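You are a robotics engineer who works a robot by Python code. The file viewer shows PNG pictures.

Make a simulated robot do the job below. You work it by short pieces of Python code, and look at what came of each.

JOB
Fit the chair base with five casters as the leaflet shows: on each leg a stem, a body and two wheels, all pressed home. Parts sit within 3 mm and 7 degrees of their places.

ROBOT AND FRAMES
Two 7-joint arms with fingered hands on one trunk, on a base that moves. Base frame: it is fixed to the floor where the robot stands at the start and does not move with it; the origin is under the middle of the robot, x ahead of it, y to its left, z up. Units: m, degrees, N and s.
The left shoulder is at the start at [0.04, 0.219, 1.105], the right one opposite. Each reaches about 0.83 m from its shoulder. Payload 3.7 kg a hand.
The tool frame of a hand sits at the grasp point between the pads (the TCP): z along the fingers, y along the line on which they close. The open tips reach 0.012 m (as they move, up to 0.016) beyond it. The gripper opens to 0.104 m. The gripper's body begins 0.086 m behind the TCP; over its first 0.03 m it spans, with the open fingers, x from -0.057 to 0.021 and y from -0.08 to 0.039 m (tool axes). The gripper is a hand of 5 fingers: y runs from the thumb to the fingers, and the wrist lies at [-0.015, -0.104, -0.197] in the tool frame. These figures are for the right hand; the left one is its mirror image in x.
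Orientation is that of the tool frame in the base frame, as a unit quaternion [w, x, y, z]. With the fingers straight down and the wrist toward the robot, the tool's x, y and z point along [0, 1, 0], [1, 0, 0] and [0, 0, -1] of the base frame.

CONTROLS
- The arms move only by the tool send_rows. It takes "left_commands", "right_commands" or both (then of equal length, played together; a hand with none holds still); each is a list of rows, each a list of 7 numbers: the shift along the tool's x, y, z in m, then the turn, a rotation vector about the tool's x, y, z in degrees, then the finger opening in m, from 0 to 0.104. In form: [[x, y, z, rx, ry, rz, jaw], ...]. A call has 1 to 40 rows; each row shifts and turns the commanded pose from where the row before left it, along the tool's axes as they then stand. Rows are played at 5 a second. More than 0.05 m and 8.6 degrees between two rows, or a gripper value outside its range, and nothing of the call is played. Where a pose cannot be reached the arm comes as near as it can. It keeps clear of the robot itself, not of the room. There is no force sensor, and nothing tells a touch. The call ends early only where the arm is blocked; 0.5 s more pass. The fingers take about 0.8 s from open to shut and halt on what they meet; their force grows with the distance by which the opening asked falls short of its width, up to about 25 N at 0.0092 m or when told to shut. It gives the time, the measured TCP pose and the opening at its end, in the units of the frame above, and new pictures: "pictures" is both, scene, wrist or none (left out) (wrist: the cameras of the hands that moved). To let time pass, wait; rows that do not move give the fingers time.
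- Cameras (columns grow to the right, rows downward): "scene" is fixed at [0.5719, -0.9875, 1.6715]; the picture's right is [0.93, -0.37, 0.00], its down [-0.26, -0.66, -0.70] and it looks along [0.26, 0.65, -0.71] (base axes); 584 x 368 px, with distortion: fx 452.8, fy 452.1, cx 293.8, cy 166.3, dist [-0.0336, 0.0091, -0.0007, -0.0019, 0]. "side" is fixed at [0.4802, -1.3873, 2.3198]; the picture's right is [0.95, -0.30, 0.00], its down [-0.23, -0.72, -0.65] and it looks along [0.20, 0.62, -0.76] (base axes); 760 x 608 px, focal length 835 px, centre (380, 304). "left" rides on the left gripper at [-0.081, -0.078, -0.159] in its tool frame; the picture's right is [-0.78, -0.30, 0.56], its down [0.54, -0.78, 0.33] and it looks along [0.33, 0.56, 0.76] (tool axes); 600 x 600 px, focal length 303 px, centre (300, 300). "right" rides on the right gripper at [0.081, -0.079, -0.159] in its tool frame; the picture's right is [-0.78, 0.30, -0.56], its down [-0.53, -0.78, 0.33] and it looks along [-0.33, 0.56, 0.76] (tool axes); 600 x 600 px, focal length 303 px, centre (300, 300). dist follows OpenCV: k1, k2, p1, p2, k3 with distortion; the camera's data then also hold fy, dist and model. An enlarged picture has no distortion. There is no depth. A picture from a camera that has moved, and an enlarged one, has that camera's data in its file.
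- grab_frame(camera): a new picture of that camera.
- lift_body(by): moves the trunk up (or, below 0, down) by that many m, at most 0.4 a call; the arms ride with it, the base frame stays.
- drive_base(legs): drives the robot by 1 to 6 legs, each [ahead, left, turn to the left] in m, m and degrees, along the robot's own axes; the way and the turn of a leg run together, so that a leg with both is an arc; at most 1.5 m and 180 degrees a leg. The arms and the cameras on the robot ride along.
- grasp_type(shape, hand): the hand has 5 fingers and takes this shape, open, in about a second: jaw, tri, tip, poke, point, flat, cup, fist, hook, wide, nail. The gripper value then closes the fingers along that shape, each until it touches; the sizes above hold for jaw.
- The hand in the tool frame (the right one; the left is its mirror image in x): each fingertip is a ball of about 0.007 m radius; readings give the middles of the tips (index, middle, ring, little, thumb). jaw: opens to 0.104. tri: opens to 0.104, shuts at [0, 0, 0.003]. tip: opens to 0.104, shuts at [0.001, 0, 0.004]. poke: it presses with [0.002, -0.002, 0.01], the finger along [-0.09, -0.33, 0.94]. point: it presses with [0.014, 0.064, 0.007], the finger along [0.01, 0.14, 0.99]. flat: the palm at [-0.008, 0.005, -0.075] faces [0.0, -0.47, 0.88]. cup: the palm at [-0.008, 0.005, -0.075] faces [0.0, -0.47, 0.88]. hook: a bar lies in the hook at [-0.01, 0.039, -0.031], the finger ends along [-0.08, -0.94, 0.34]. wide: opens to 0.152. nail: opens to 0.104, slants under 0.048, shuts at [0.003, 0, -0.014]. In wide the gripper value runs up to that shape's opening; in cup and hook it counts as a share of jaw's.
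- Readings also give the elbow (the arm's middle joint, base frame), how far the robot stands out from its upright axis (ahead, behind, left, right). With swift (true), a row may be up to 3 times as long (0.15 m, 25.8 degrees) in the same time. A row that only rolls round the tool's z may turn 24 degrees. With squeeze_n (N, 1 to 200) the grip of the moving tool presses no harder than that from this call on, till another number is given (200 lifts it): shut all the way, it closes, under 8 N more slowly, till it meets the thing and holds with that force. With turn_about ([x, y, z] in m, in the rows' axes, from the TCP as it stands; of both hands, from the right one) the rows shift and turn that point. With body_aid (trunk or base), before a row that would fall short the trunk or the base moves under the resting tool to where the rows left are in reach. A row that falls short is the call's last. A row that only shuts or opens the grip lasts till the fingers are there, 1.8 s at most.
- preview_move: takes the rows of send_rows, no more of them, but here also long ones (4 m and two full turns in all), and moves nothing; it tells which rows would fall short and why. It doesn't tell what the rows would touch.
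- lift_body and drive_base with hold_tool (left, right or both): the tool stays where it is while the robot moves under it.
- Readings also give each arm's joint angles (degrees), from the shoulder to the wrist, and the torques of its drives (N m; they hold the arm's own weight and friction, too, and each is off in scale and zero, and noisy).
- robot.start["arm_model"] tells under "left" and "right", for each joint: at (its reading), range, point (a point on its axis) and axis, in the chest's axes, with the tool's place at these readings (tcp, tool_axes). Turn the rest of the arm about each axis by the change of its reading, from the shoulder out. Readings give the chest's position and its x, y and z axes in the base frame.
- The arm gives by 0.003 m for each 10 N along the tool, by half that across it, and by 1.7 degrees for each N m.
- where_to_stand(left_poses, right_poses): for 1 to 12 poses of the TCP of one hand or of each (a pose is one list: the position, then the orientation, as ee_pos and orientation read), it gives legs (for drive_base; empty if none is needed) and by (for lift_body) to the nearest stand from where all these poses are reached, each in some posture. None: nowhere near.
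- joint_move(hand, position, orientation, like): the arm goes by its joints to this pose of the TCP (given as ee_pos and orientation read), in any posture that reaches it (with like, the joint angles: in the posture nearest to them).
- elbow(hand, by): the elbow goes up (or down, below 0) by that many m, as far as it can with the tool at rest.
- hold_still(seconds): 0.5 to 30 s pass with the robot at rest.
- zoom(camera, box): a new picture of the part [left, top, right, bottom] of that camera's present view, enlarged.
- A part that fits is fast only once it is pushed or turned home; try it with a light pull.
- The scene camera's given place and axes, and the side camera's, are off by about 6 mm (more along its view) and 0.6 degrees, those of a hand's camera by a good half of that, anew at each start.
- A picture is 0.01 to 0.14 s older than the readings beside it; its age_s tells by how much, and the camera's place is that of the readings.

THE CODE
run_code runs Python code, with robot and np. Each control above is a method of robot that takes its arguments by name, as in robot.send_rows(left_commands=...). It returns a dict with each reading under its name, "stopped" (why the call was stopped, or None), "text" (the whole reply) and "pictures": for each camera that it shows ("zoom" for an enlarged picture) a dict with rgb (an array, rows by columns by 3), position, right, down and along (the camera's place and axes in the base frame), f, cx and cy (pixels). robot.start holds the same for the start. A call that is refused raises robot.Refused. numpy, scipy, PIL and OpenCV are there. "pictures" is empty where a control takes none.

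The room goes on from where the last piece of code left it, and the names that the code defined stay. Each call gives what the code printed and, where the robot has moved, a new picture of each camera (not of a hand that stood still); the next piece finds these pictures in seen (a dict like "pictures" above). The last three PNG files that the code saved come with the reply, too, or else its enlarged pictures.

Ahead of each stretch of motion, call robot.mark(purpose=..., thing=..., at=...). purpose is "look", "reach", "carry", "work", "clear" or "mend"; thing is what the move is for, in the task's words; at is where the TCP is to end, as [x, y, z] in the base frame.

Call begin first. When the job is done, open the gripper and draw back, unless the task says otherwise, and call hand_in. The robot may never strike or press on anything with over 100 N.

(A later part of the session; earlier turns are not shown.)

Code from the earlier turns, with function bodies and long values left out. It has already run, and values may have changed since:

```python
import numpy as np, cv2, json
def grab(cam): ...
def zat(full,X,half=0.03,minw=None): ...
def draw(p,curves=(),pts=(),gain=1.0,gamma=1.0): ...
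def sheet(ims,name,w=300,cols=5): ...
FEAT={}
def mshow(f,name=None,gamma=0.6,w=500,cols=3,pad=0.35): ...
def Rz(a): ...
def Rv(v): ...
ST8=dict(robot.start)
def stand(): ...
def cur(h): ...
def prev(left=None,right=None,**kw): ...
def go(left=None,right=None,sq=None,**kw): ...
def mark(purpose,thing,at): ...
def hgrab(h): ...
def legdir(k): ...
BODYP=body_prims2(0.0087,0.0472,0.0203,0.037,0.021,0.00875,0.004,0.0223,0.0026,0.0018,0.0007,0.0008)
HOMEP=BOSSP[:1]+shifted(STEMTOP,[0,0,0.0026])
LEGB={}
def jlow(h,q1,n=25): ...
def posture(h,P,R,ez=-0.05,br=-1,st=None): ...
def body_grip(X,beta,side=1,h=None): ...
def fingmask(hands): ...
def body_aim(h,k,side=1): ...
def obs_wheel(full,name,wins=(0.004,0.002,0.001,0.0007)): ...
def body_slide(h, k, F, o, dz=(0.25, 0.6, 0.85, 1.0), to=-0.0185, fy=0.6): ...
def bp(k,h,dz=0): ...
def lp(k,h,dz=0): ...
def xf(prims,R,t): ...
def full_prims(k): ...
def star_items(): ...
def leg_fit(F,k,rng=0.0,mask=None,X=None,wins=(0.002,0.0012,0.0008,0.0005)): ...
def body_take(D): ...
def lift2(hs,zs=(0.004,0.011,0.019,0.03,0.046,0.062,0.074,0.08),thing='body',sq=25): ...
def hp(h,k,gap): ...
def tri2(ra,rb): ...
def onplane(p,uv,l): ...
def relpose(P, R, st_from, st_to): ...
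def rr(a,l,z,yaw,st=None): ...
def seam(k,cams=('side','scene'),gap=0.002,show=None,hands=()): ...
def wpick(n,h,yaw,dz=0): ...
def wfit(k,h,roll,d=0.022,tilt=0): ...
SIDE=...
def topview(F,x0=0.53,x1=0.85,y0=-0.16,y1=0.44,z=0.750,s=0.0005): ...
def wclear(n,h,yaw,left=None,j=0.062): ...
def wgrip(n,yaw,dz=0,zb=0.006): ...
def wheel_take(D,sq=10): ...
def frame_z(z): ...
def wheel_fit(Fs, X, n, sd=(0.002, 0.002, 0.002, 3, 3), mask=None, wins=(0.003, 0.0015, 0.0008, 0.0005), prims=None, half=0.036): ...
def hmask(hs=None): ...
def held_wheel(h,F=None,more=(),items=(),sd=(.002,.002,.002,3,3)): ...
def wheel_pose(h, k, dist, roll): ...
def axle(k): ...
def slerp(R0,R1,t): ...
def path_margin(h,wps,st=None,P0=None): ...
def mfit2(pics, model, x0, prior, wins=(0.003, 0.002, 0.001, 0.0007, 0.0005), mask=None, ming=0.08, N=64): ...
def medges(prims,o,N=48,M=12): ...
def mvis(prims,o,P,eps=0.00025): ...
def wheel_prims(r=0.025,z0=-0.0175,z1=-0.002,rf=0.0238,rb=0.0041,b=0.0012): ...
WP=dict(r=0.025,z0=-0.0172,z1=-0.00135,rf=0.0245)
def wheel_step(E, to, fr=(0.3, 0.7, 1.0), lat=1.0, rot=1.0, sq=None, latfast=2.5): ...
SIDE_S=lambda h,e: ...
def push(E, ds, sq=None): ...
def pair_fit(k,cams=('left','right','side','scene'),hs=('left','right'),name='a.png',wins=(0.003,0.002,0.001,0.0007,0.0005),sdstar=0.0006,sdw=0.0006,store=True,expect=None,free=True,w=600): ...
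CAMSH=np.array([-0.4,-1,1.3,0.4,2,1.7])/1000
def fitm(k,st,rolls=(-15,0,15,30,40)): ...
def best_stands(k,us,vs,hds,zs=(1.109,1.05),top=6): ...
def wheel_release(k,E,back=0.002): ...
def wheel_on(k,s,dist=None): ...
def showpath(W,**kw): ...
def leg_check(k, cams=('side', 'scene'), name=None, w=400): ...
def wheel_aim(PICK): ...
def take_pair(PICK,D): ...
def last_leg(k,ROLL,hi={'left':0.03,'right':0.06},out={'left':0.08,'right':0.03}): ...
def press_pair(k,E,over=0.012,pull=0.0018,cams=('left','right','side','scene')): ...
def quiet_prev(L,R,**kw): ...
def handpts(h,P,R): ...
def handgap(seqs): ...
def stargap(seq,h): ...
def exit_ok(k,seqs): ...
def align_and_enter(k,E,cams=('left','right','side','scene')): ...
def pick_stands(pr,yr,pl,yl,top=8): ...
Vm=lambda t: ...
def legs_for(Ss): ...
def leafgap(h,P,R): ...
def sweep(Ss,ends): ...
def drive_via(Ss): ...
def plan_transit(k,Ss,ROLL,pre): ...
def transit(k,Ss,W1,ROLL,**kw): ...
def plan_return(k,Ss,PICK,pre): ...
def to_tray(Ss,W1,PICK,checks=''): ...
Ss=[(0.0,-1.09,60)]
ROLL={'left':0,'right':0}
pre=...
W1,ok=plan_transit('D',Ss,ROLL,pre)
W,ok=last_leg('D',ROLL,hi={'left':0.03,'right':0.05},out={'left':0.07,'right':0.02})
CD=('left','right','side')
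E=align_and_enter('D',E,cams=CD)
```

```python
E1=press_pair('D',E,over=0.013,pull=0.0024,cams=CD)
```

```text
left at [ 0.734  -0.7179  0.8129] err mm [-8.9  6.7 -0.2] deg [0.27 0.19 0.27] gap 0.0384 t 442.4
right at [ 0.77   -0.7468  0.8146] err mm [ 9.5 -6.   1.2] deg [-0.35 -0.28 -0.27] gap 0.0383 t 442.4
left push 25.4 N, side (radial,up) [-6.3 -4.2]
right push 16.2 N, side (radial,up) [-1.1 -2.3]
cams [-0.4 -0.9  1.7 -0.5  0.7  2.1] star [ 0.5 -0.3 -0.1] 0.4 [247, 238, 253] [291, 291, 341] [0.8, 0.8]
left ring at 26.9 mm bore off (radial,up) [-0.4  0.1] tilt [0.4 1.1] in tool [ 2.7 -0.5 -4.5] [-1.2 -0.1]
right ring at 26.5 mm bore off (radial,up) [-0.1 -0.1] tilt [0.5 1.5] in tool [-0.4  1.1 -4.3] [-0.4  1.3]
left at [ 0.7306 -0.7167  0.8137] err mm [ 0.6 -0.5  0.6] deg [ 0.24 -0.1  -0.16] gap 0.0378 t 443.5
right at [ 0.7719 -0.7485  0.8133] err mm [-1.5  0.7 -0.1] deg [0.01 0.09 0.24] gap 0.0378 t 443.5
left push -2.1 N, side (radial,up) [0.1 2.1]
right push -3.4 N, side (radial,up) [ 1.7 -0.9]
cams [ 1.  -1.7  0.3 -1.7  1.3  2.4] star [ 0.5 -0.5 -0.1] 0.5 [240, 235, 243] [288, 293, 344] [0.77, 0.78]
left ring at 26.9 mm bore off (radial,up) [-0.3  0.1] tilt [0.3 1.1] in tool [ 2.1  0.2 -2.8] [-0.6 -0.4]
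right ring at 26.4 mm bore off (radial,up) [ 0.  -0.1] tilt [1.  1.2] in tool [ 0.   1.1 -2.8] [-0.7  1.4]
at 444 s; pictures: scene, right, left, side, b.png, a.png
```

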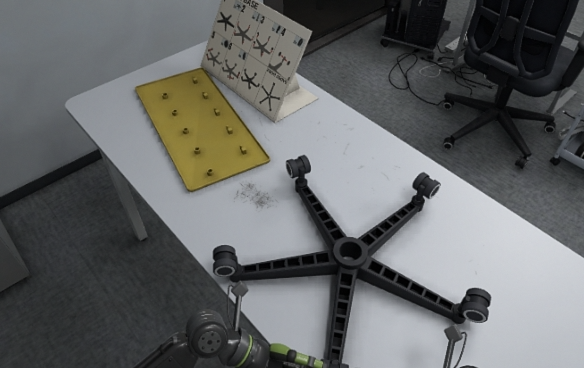

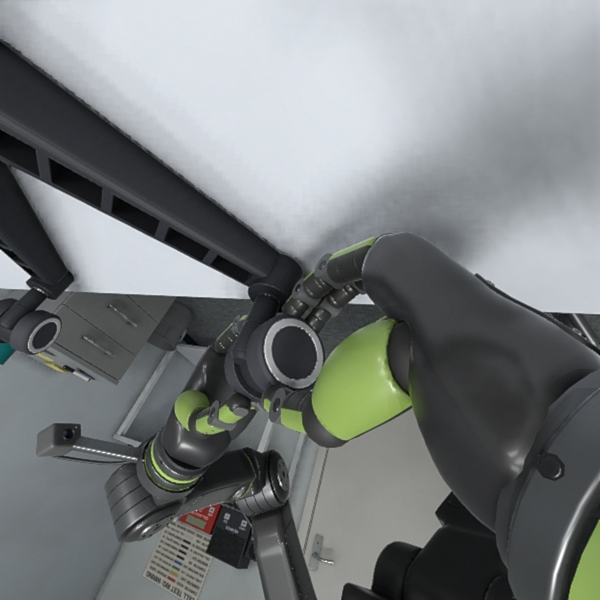

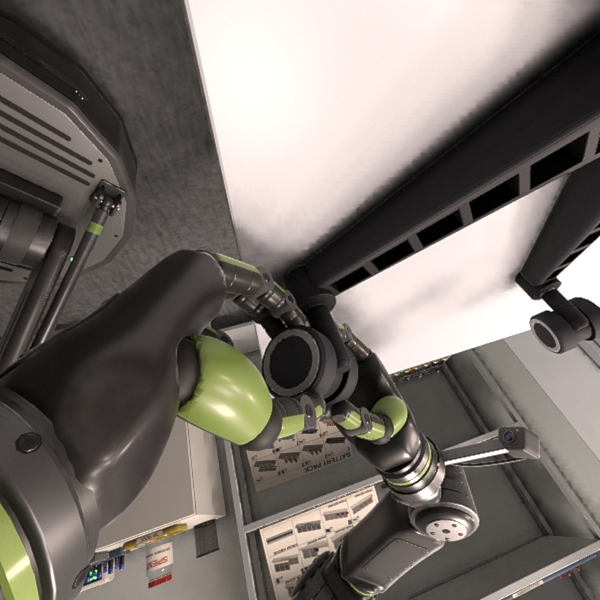

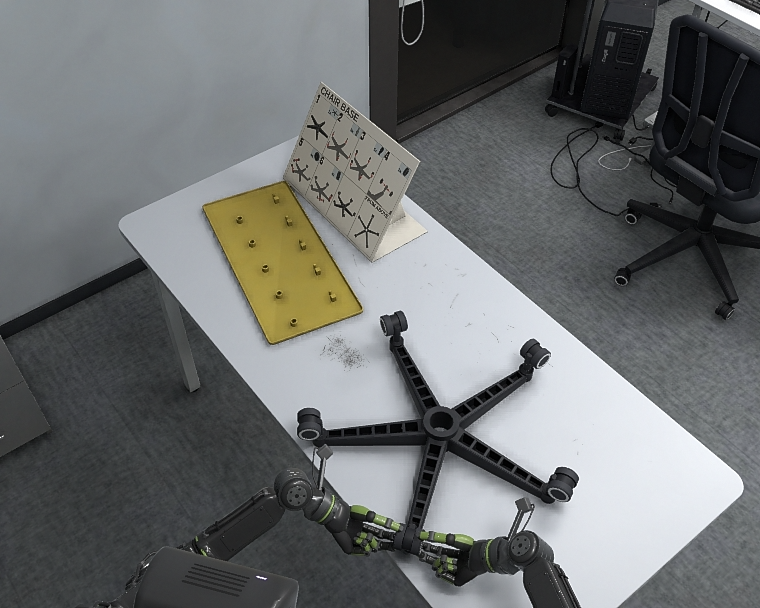

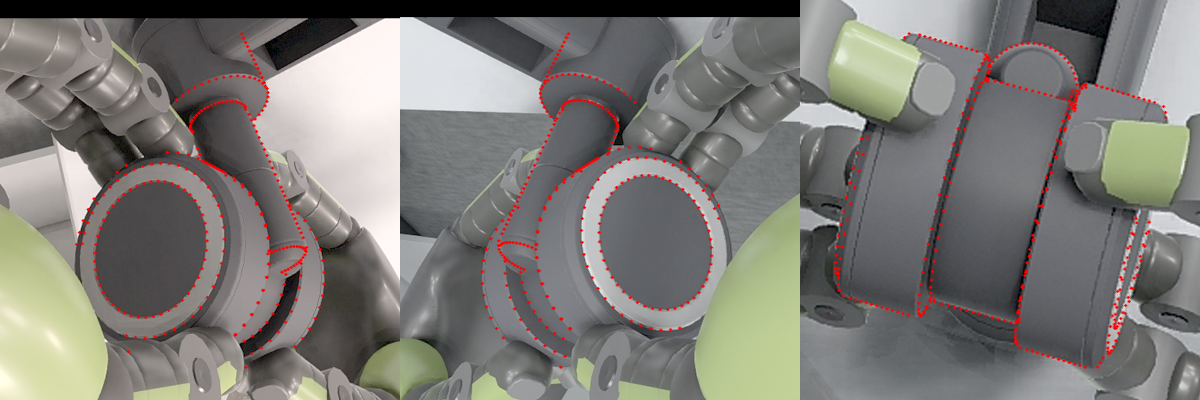

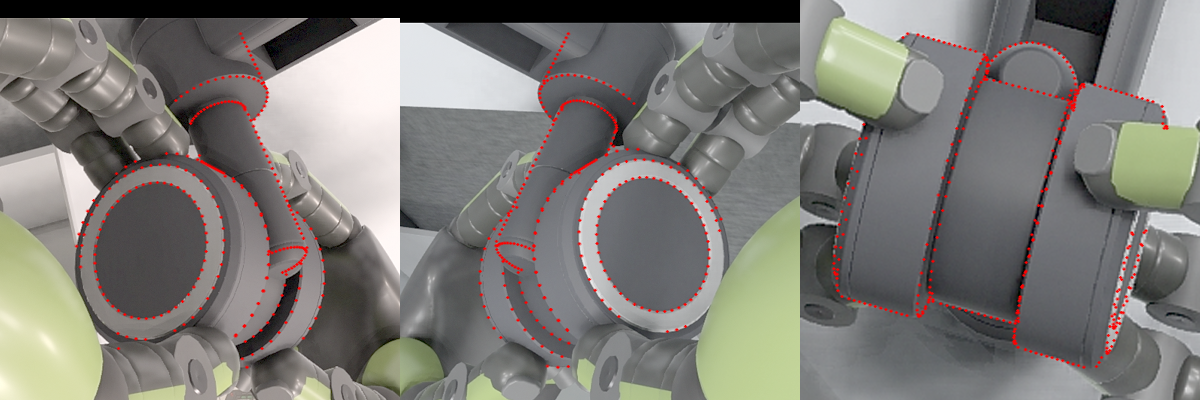

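```python
ims=[draw(zat(grab('side'),axle('D')[0],0.036),gamma=0.5), draw(zat(grab('side'),axle('A')[0],0.042),gamma=0.5)]
sheet(ims,'a.png',600,2)
for i in range(2): E2,f=pair_fit('D',cams=CD,expect=0.0265,sdw=0.001,name=None)
```

```text
cams [ 0.8 -1.5  0.5 -1.5  1.2  2.5] star [ 0.4 -0.5 -0.1] 0.5 [243, 239, 246] [288, 293, 346] [0.78, 0.79]
left ring at 26.9 mm bore off (radial,up) [-0.3  0.1] tilt [0.5 1.2] in tool [ 2.2  0.3 -2.5] [-0.6 -0.5]
right ring at 26.4 mm bore off (radial,up) [ 0.  -0.1] tilt [0.9 1.3] in tool [-0.1  1.1 -2.7] [-0.7  1.2]
cams [ 0.8 -1.5  0.6 -1.4  1.1  2.6] star [ 0.4 -0.5 -0.1] 0.5 [241, 239, 244] [288, 294, 347] [0.78, 0.77]
left ring at 26.9 mm bore off (radial,up) [-0.3  0.1] tilt [0.4 1.1] in tool [ 2.2  0.4 -2.5] [-0.6 -0.5]
right ring at 26.5 mm bore off (radial,up) [ 0.  -0.1] tilt [0.6 1.3] in tool [-0.1  1.2 -2.6] [-0.8  1. ]
at 444 s; pictures: a.png
```

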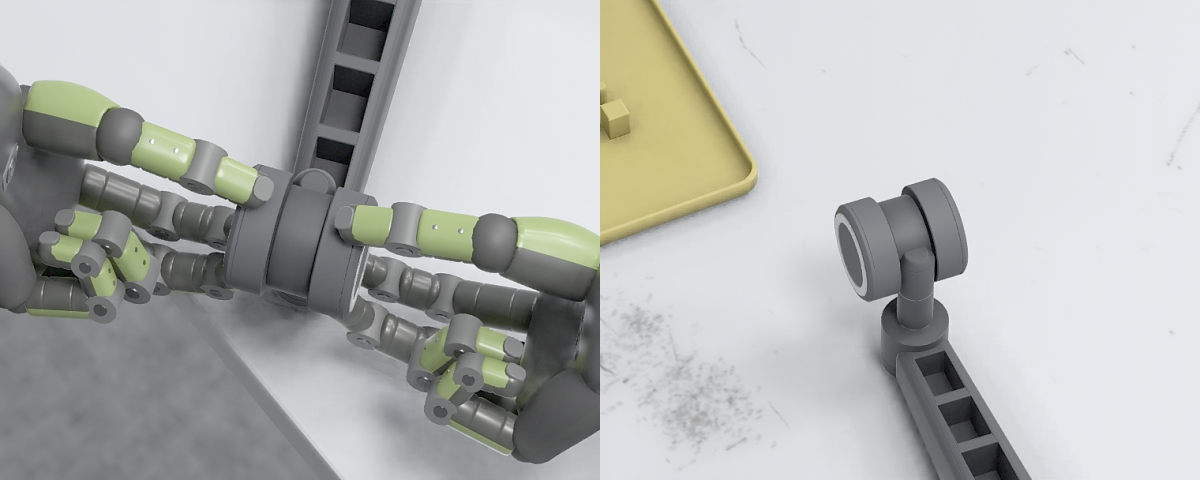

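```python
wheel_release('D',E1,back=0.0022)
C,a=axle('D'); W1={}; bk=-Rz(stand()[2])[:,0]
for h in ('left','right'):
    s=SIDE['D'][h]; P0,R0=cur(h)
    W1[h]=[(P0+s*a*0.05,R0,0.058),(P0+s*a*0.075+[0,0,0.045]+bk*0.008,R0,0.07),(P0+s*a*0.12+[0,0,0.15]+bk*0.07,R0,0.104)]
    print(h,path_margin(h,W1[h]))
r=prev(W1['left'],W1['right']); seqs=showpath(W1); print('hands',handgap(seqs)); print({h:stargap(seqs[h],h) for h in seqs}); ok=exit_ok('D',seqs) and 'every row' in r['text']; print(ok)
sheet([draw(zat(grab('side'),axle('D')[0],0.036),gamma=0.5)],'a.png',500,1)
```

```text
left at [ 0.7308 -0.7168  0.8136] err mm [-1.1  0.6  0.5] deg [ 0.23  0.08 -0.2 ] gap 0.0378 t 443.9
right at [ 0.7718 -0.7484  0.8132] err mm [ 0.3 -0.4 -0.2] deg [-0.1  -0.06  0.16] gap 0.0378 t 443.9
left at [ 0.7326 -0.7178  0.8143] err mm [ 0.7 -0.4  1.2] deg [ 0.06 -0.11 -0.09] gap 0.0568 t 445.2
right at [ 0.7718 -0.7485  0.8136] err mm [ 0.3 -0.5  0.2] deg [-0.21 -0.03  0.27] gap 0.0558 t 445.2
left [39, 39, 41, 46, 46, 45, 45, 42, 38, 35, 32, 29, 28, 27]
right [40, 40, 42, 44, 42, 41, 39, 38, 36, 35, 33, 32, 31, 31]
9 rows: every row is in reach
left fingertips at the last pose, as now bent (base frame): [[0.605, -0.707, 0.929], [0.596, -0.721, 0.928], [0.534, -0.701, 0.971], [0.524, -0.708, 0.972], [0.599, -0.714, 1.001]]
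right fingertips at the last pose, as now bent (base frame): [[0.838, -0.866, 0.93], [0.828, -0.881, 0.93], [0.869, -0.928, 0.972], [0.869, -0.941, 0.974], [0.834, -0.874, 1.001]]
[0.07, 0.12, 0.17, 0.2, 0.23, 0.25, 0.27, 0.29, 0.29]
hands [3, 52, 103, 137, 164, 188, 209, 221, 226]
{'left': [-36, -11, 15, 40, 64, 89, 113, 128, 133], 'right': [-34, -9, 18, 45, 70, 97, 122, 138, 143]}
left out [-0.  9. 33. 58. 75. 87. 98.] aside [  0.   0.   4.  21.  50.  82. 115.] at 15 mm: 1.3
right out [  0.   9.  34.  59.  77.  91. 105.] aside [  0.   0.   4.  21.  51.  83. 116.] at 15 mm: 1.3
True
at 445 s; pictures: scene, right, left, side, a.png
```

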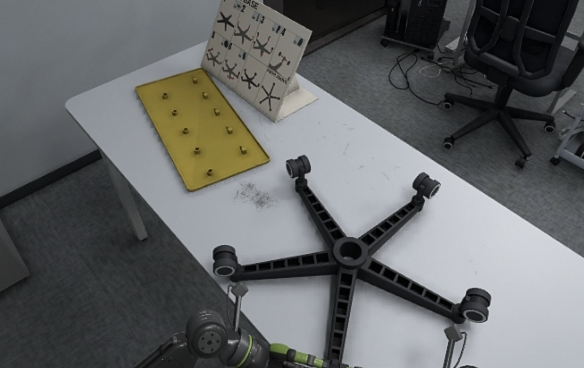

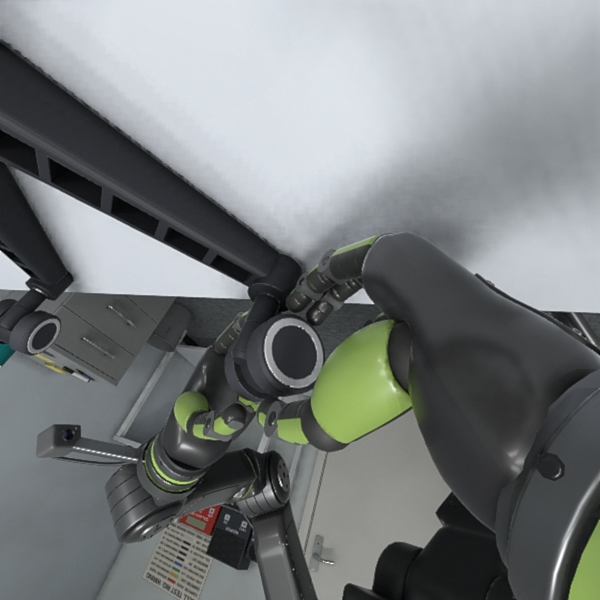

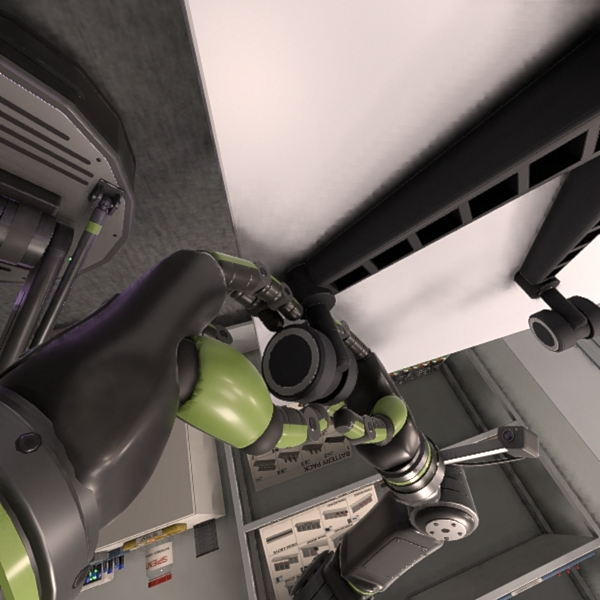

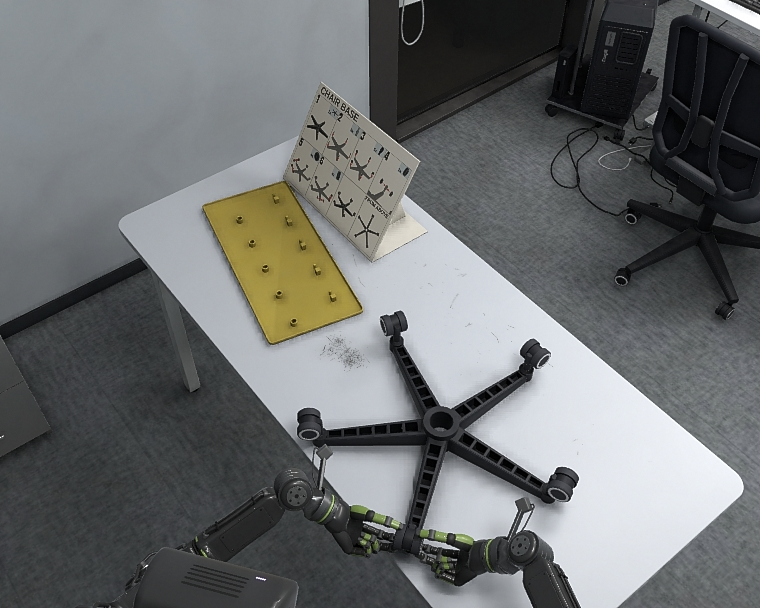

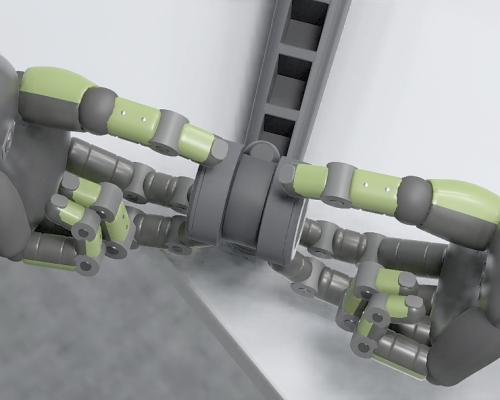

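```python
E2,f=pair_fit('D',cams=CD,expect=0.0265,sdw=0.001,name=None) if False else (None,None)
ims,f=leg_check('D',cams=('left','right','side'))
if ok and max(f['x'][4:])<0.0008:
    mark('clear','wheels',W1['right'][-1][0]); go(W1['left'],W1['right']); print(ST8['left_elbow'],ST8['right_elbow'])
    ims=[]
    for k in 'ABCDE':
        ims+=leg_check(k,cams=('side','scene') if k!='D' else ('side','left','right'),w=330)[0]
sheet(ims,'a.png',330,4)
```

```text
D leg shift [0.5 0. ] yaw off radial -1.0 body lift -1.3 wheel rings [26.5 26.4] [311, 141, 237] [396, 395, 398]
left at [ 0.595  -0.7134  0.9644] err mm [-2.5 -2.1  1.3] deg [ 0.21 -0.21 -0.13] gap 0.0973 t 447.5
right at [ 0.8366 -0.8756  0.9641] err mm [0.2 0.  0.7] deg [-0.1  -0.06  0.16] gap 0.1009 t 447.5
[0.193, -0.6554, 0.8909] [0.8616, -1.2559, 1.1213]
A leg shift [0.1 0. ] yaw off radial 0.7 body lift -0.2 wheel rings [26.8 26.9] [358, 346] [491, 481]
B leg shift [-0.4 -0.5] yaw off radial -0.6 body lift 0.7 wheel rings [26.8 26.9] [319, 293] [479, 481]
C leg shift [ 0.1 -0. ] yaw off radial 4.9 body lift 0.2 wheel rings [26.5 26.7] [344, 351] [404, 410]
D leg shift [ 1.3 -0.1] yaw off radial -1.4 body lift -1.5 wheel rings [27.1 26.2] [230, 280, 112] [396, 395, 395]
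E leg shift [ 0.2 -0. ] yaw off radial 1.1 body lift -0.1 wheel rings [26.7 26.5] [327, 341] [405, 402]
at 459 s; pictures: scene, right, left, side, a.png
```

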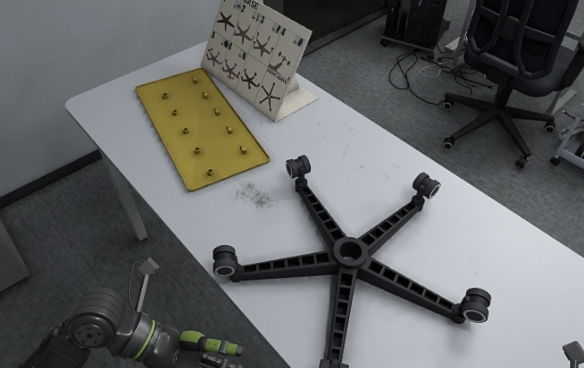

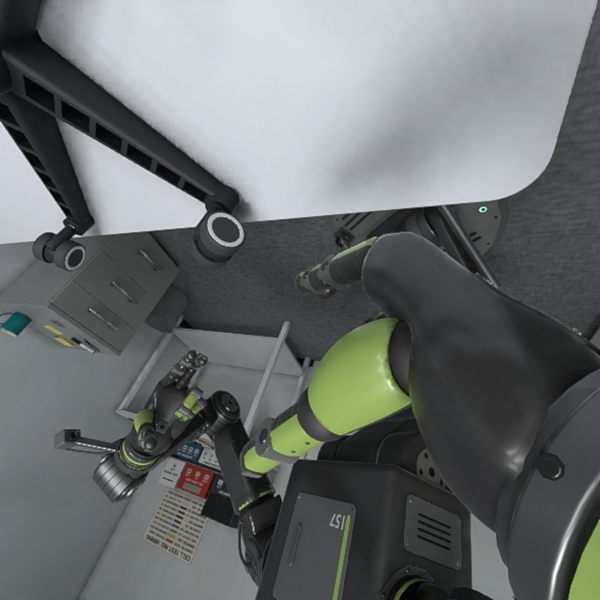

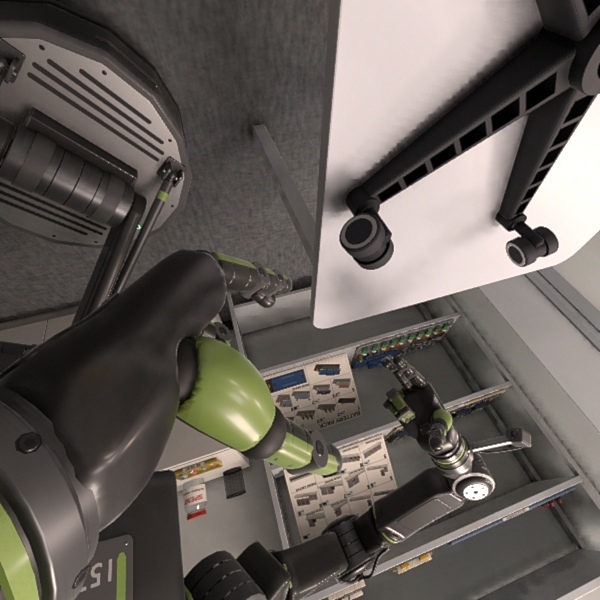

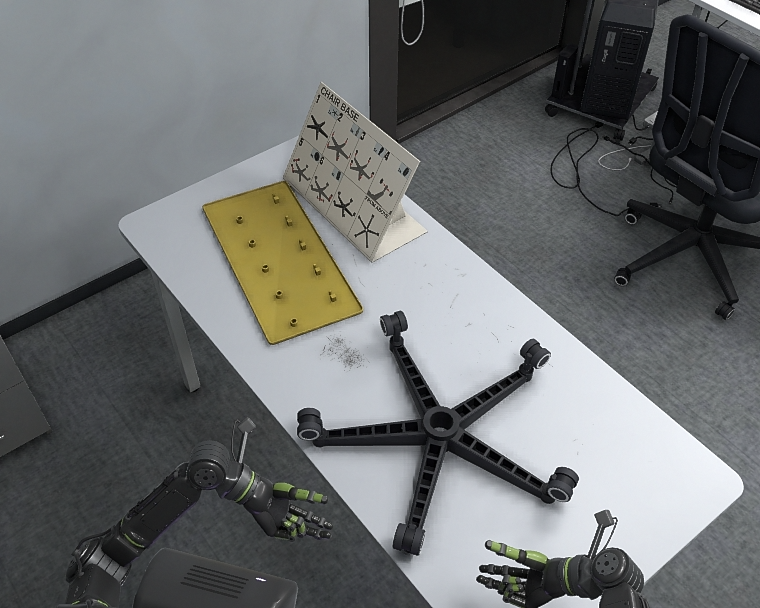

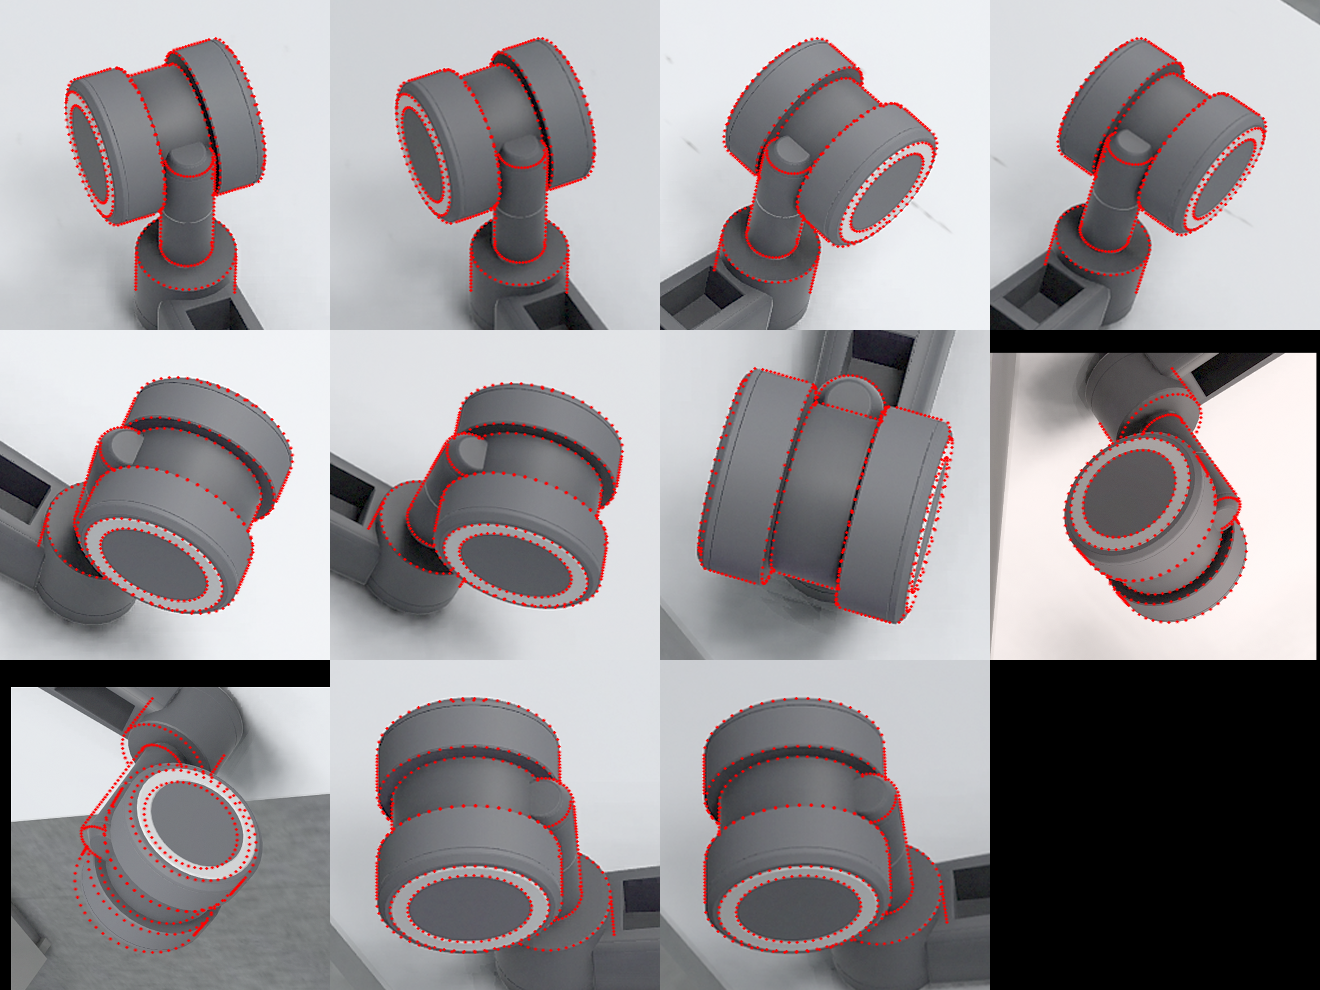

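```python
ims=[]
for c in ('side','left','right'):
    ims+=leg_check('D',cams=(c,),w=330)[0]
for k in 'AB': seam(k)
ims+=leg_check('B',cams=('side',),w=330)[0]
sheet(ims,'a.png',330,4)
from PIL import Image
z=robot.zoom(camera='side',box=[280,75,430,265]); Image.fromarray(np.asarray(z['pictures']['zoom']['rgb']).astype('uint8')).save('b.png')
z=robot.zoom(camera='side',box=[285,295,600,570]); Image.fromarray(np.asarray(z['pictures']['zoom']['rgb']).astype('uint8')).save('c.png')
```

```text
D leg shift [ 1.1 -0.3] yaw off radial -1.3 body lift -1.2 wheel rings [27.1 25.8] [247] [391]
D leg shift [-1.7  1. ] yaw off radial -1.1 body lift -0.2 wheel rings [26.1 26.3] [332] [396]
D leg shift [ 2.6 -2.7] yaw off radial -1.4 body lift -1.6 wheel rings [27.  26.1] [339] [395]
A [('side', np.float64(26.05), 4.892, 34, 62, [-0.4, -0.5]), ('scene', np.float64(26.0), 3.098, 36, 63, [-0.3, -0.7])]
B [('side', np.float64(26.65), 6.673, 38, 62, [-0.3, -0.8]), ('scene', np.float64(25.45), 3.41, 39, 63, [0.3, 0.0])]
B leg shift [-0.1  0. ] yaw off radial -0.6 body lift -0.1 wheel rings [26.9 26.9] [316] [479]
at 471 s; pictures: a.png, b.png, c.png
```

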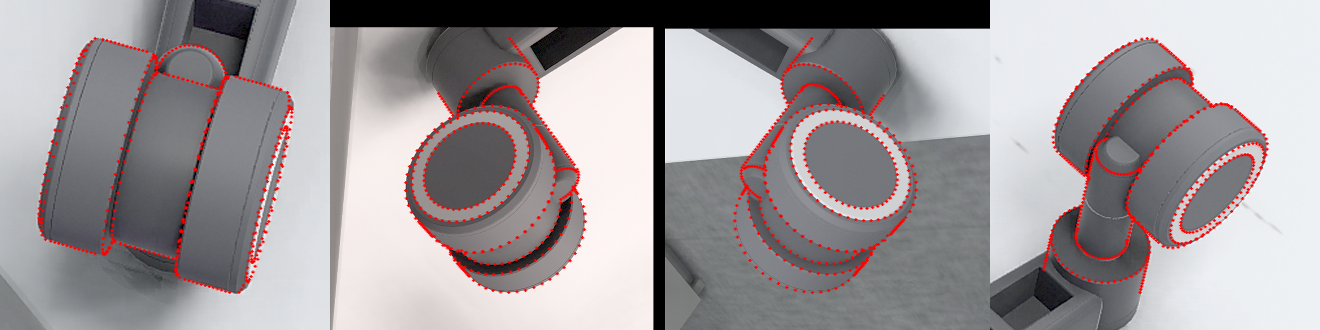

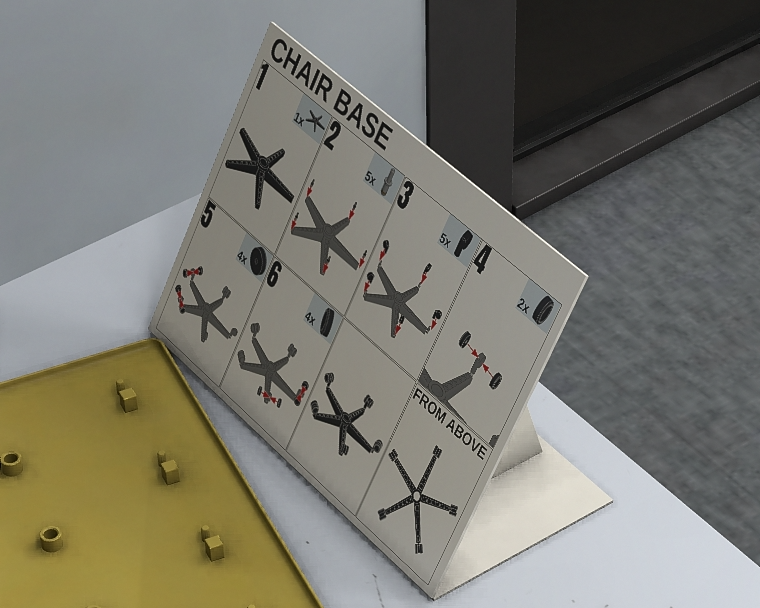

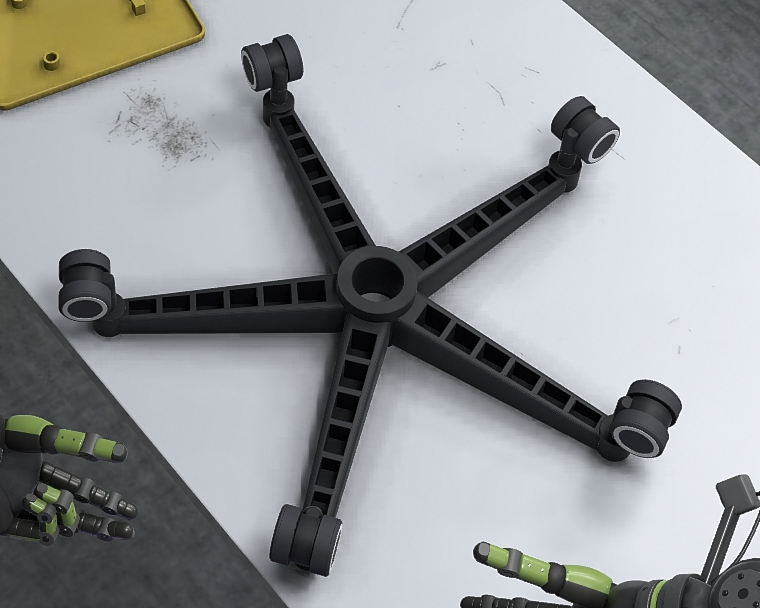

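```python
def leg_tilt(k,cams,w=400):
    C,a=axle(k); X0=FEAT['h'+k]; pics=[zat(hgrab(c) if c in('left','right') else grab(c),C-[0,0,0.008],0.055) for c in cams]
    base=[HOMEP[0]]; wpr=wheel_prims(**WP); n=len(pics)
    def model(x):
        Rb=Rz(LEGB[k][0]+x[0])@Rv([x[1],x[2],0]); o=X0+[0,0,0.0023+x[3]]+Rz(LEGB[k][0])@[x[10],x[11],0]
        pr=xf(base,np.eye(3),X0)+xf(BODYP,Rb,o); C1=o+Rb@[0.0203,0,0.037]
        for i,s in enumerate((-1,1)):
            Rw=Rb@Rv([x[6+2*i],0,x[7+2*i]]); pr=pr+xf(wpr,frame_z(s*Rw[:,1]),C1+s*Rb[:,1]*(0.0265+x[4+i]))
        return pr,[x[12+3*j:15+3*j] for j in range(n)]
    f=mfit2(pics,model,np.zeros(12+3*n),[2,2,2,.002,.002,.002,1.5,1.5,1.5,1.5,.0004,.0004]+[.003]*(3*n),N=48,wins=(0.004,0.003,0.002,0.001,0.0007,0.0005)); x=f['x']
    print(k,'yaw off radial',round((LEGB[k][0]+x[0]-legdir(k)+180)%360-180,1),'body tilt',x[1:3].round(2),'lift',round(x[3]*1000,2),'foot',(x[10:12]*1000).round(2),'rings',(26.5+x[4:6]*1000).round(2),'wheel tilts',x[6:10].round(1),'cams',(x[12:]*1000).round(1),f['n'],f['N'])
    return mshow(f,w=w,pad=0.15,gamma=0.5),f
ims,f=leg_tilt('D',('side','left','right'),w=450); sheet(ims,'a.png',450,3)
leg_tilt('D',('left','right'))
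for k in 'ABCE': leg_tilt(k,('side','scene'))
```

```text
D yaw off radial -1.2 body tilt [-0.77  0.48] lift -0.05 foot [-0.07  0.25] rings [27.03 26.3 ] wheel tilts [-0.   0.1 -0.3 -0. ] cams [-0.4 -0.4  0.9  0.6 -0.4  1.1 -1.1  1.5  1.8] [280, 336, 344] [389, 396, 396]
D yaw off radial -1.3 body tilt [-0.56  0.45] lift -0.21 foot [-0.05  0.24] rings [26.62 26.38] wheel tilts [ 0.   0.2 -0.1 -0.1] cams [ 1.1 -0.7  0.6 -1.3  1.6  1.7] [335, 347] [398, 396]
A yaw off radial 0.7 body tilt [ 0.02 -1.26] lift 0.59 foot [0.27 0.09] rings [26.85 26.93] wheel tilts [-0.3 -0.2  0.   0. ] cams [ 0.1  0.4  0.1  0.1 -0.   0.6] [361, 355] [491, 482]
B yaw off radial -0.5 body tilt [ 0.21 -0.52] lift -0.11 foot [0.22 0.07] rings [26.76 26.91] wheel tilts [ 0.4  0.2  0.4 -0. ] cams [ 0.2  0.1 -0.2 -0.8 -0.8  0.8] [351, 337] [477, 482]
C yaw off radial 4.8 body tilt [-1.01  0.52] lift -0.49 foot [-0.16  0.12] rings [26.69 26.98] wheel tilts [1.  0.3 0.6 0. ] cams [-0.6 -0.8  2.2  0.   0.2  0.2] [357, 344] [405, 411]
E yaw off radial 1.1 body tilt [-0.37  0.32] lift 0.35 foot [ 0.17 -0.1 ] rings [26.8  26.46] wheel tilts [-0.1 -0.1 -0.4 -0.2] cams [-0.8 -0.8  1.6 -0.6 -0.7  1.4] [355, 365] [407, 405]
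at 487 s; pictures: a.png
```

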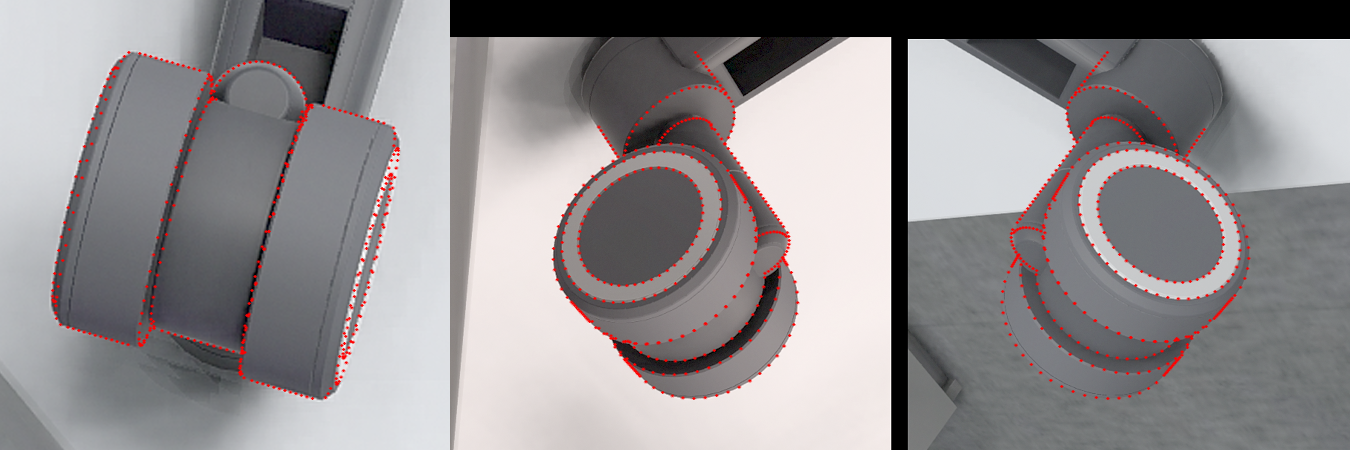

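Request:
hand_in()

```text
Handed in.
```

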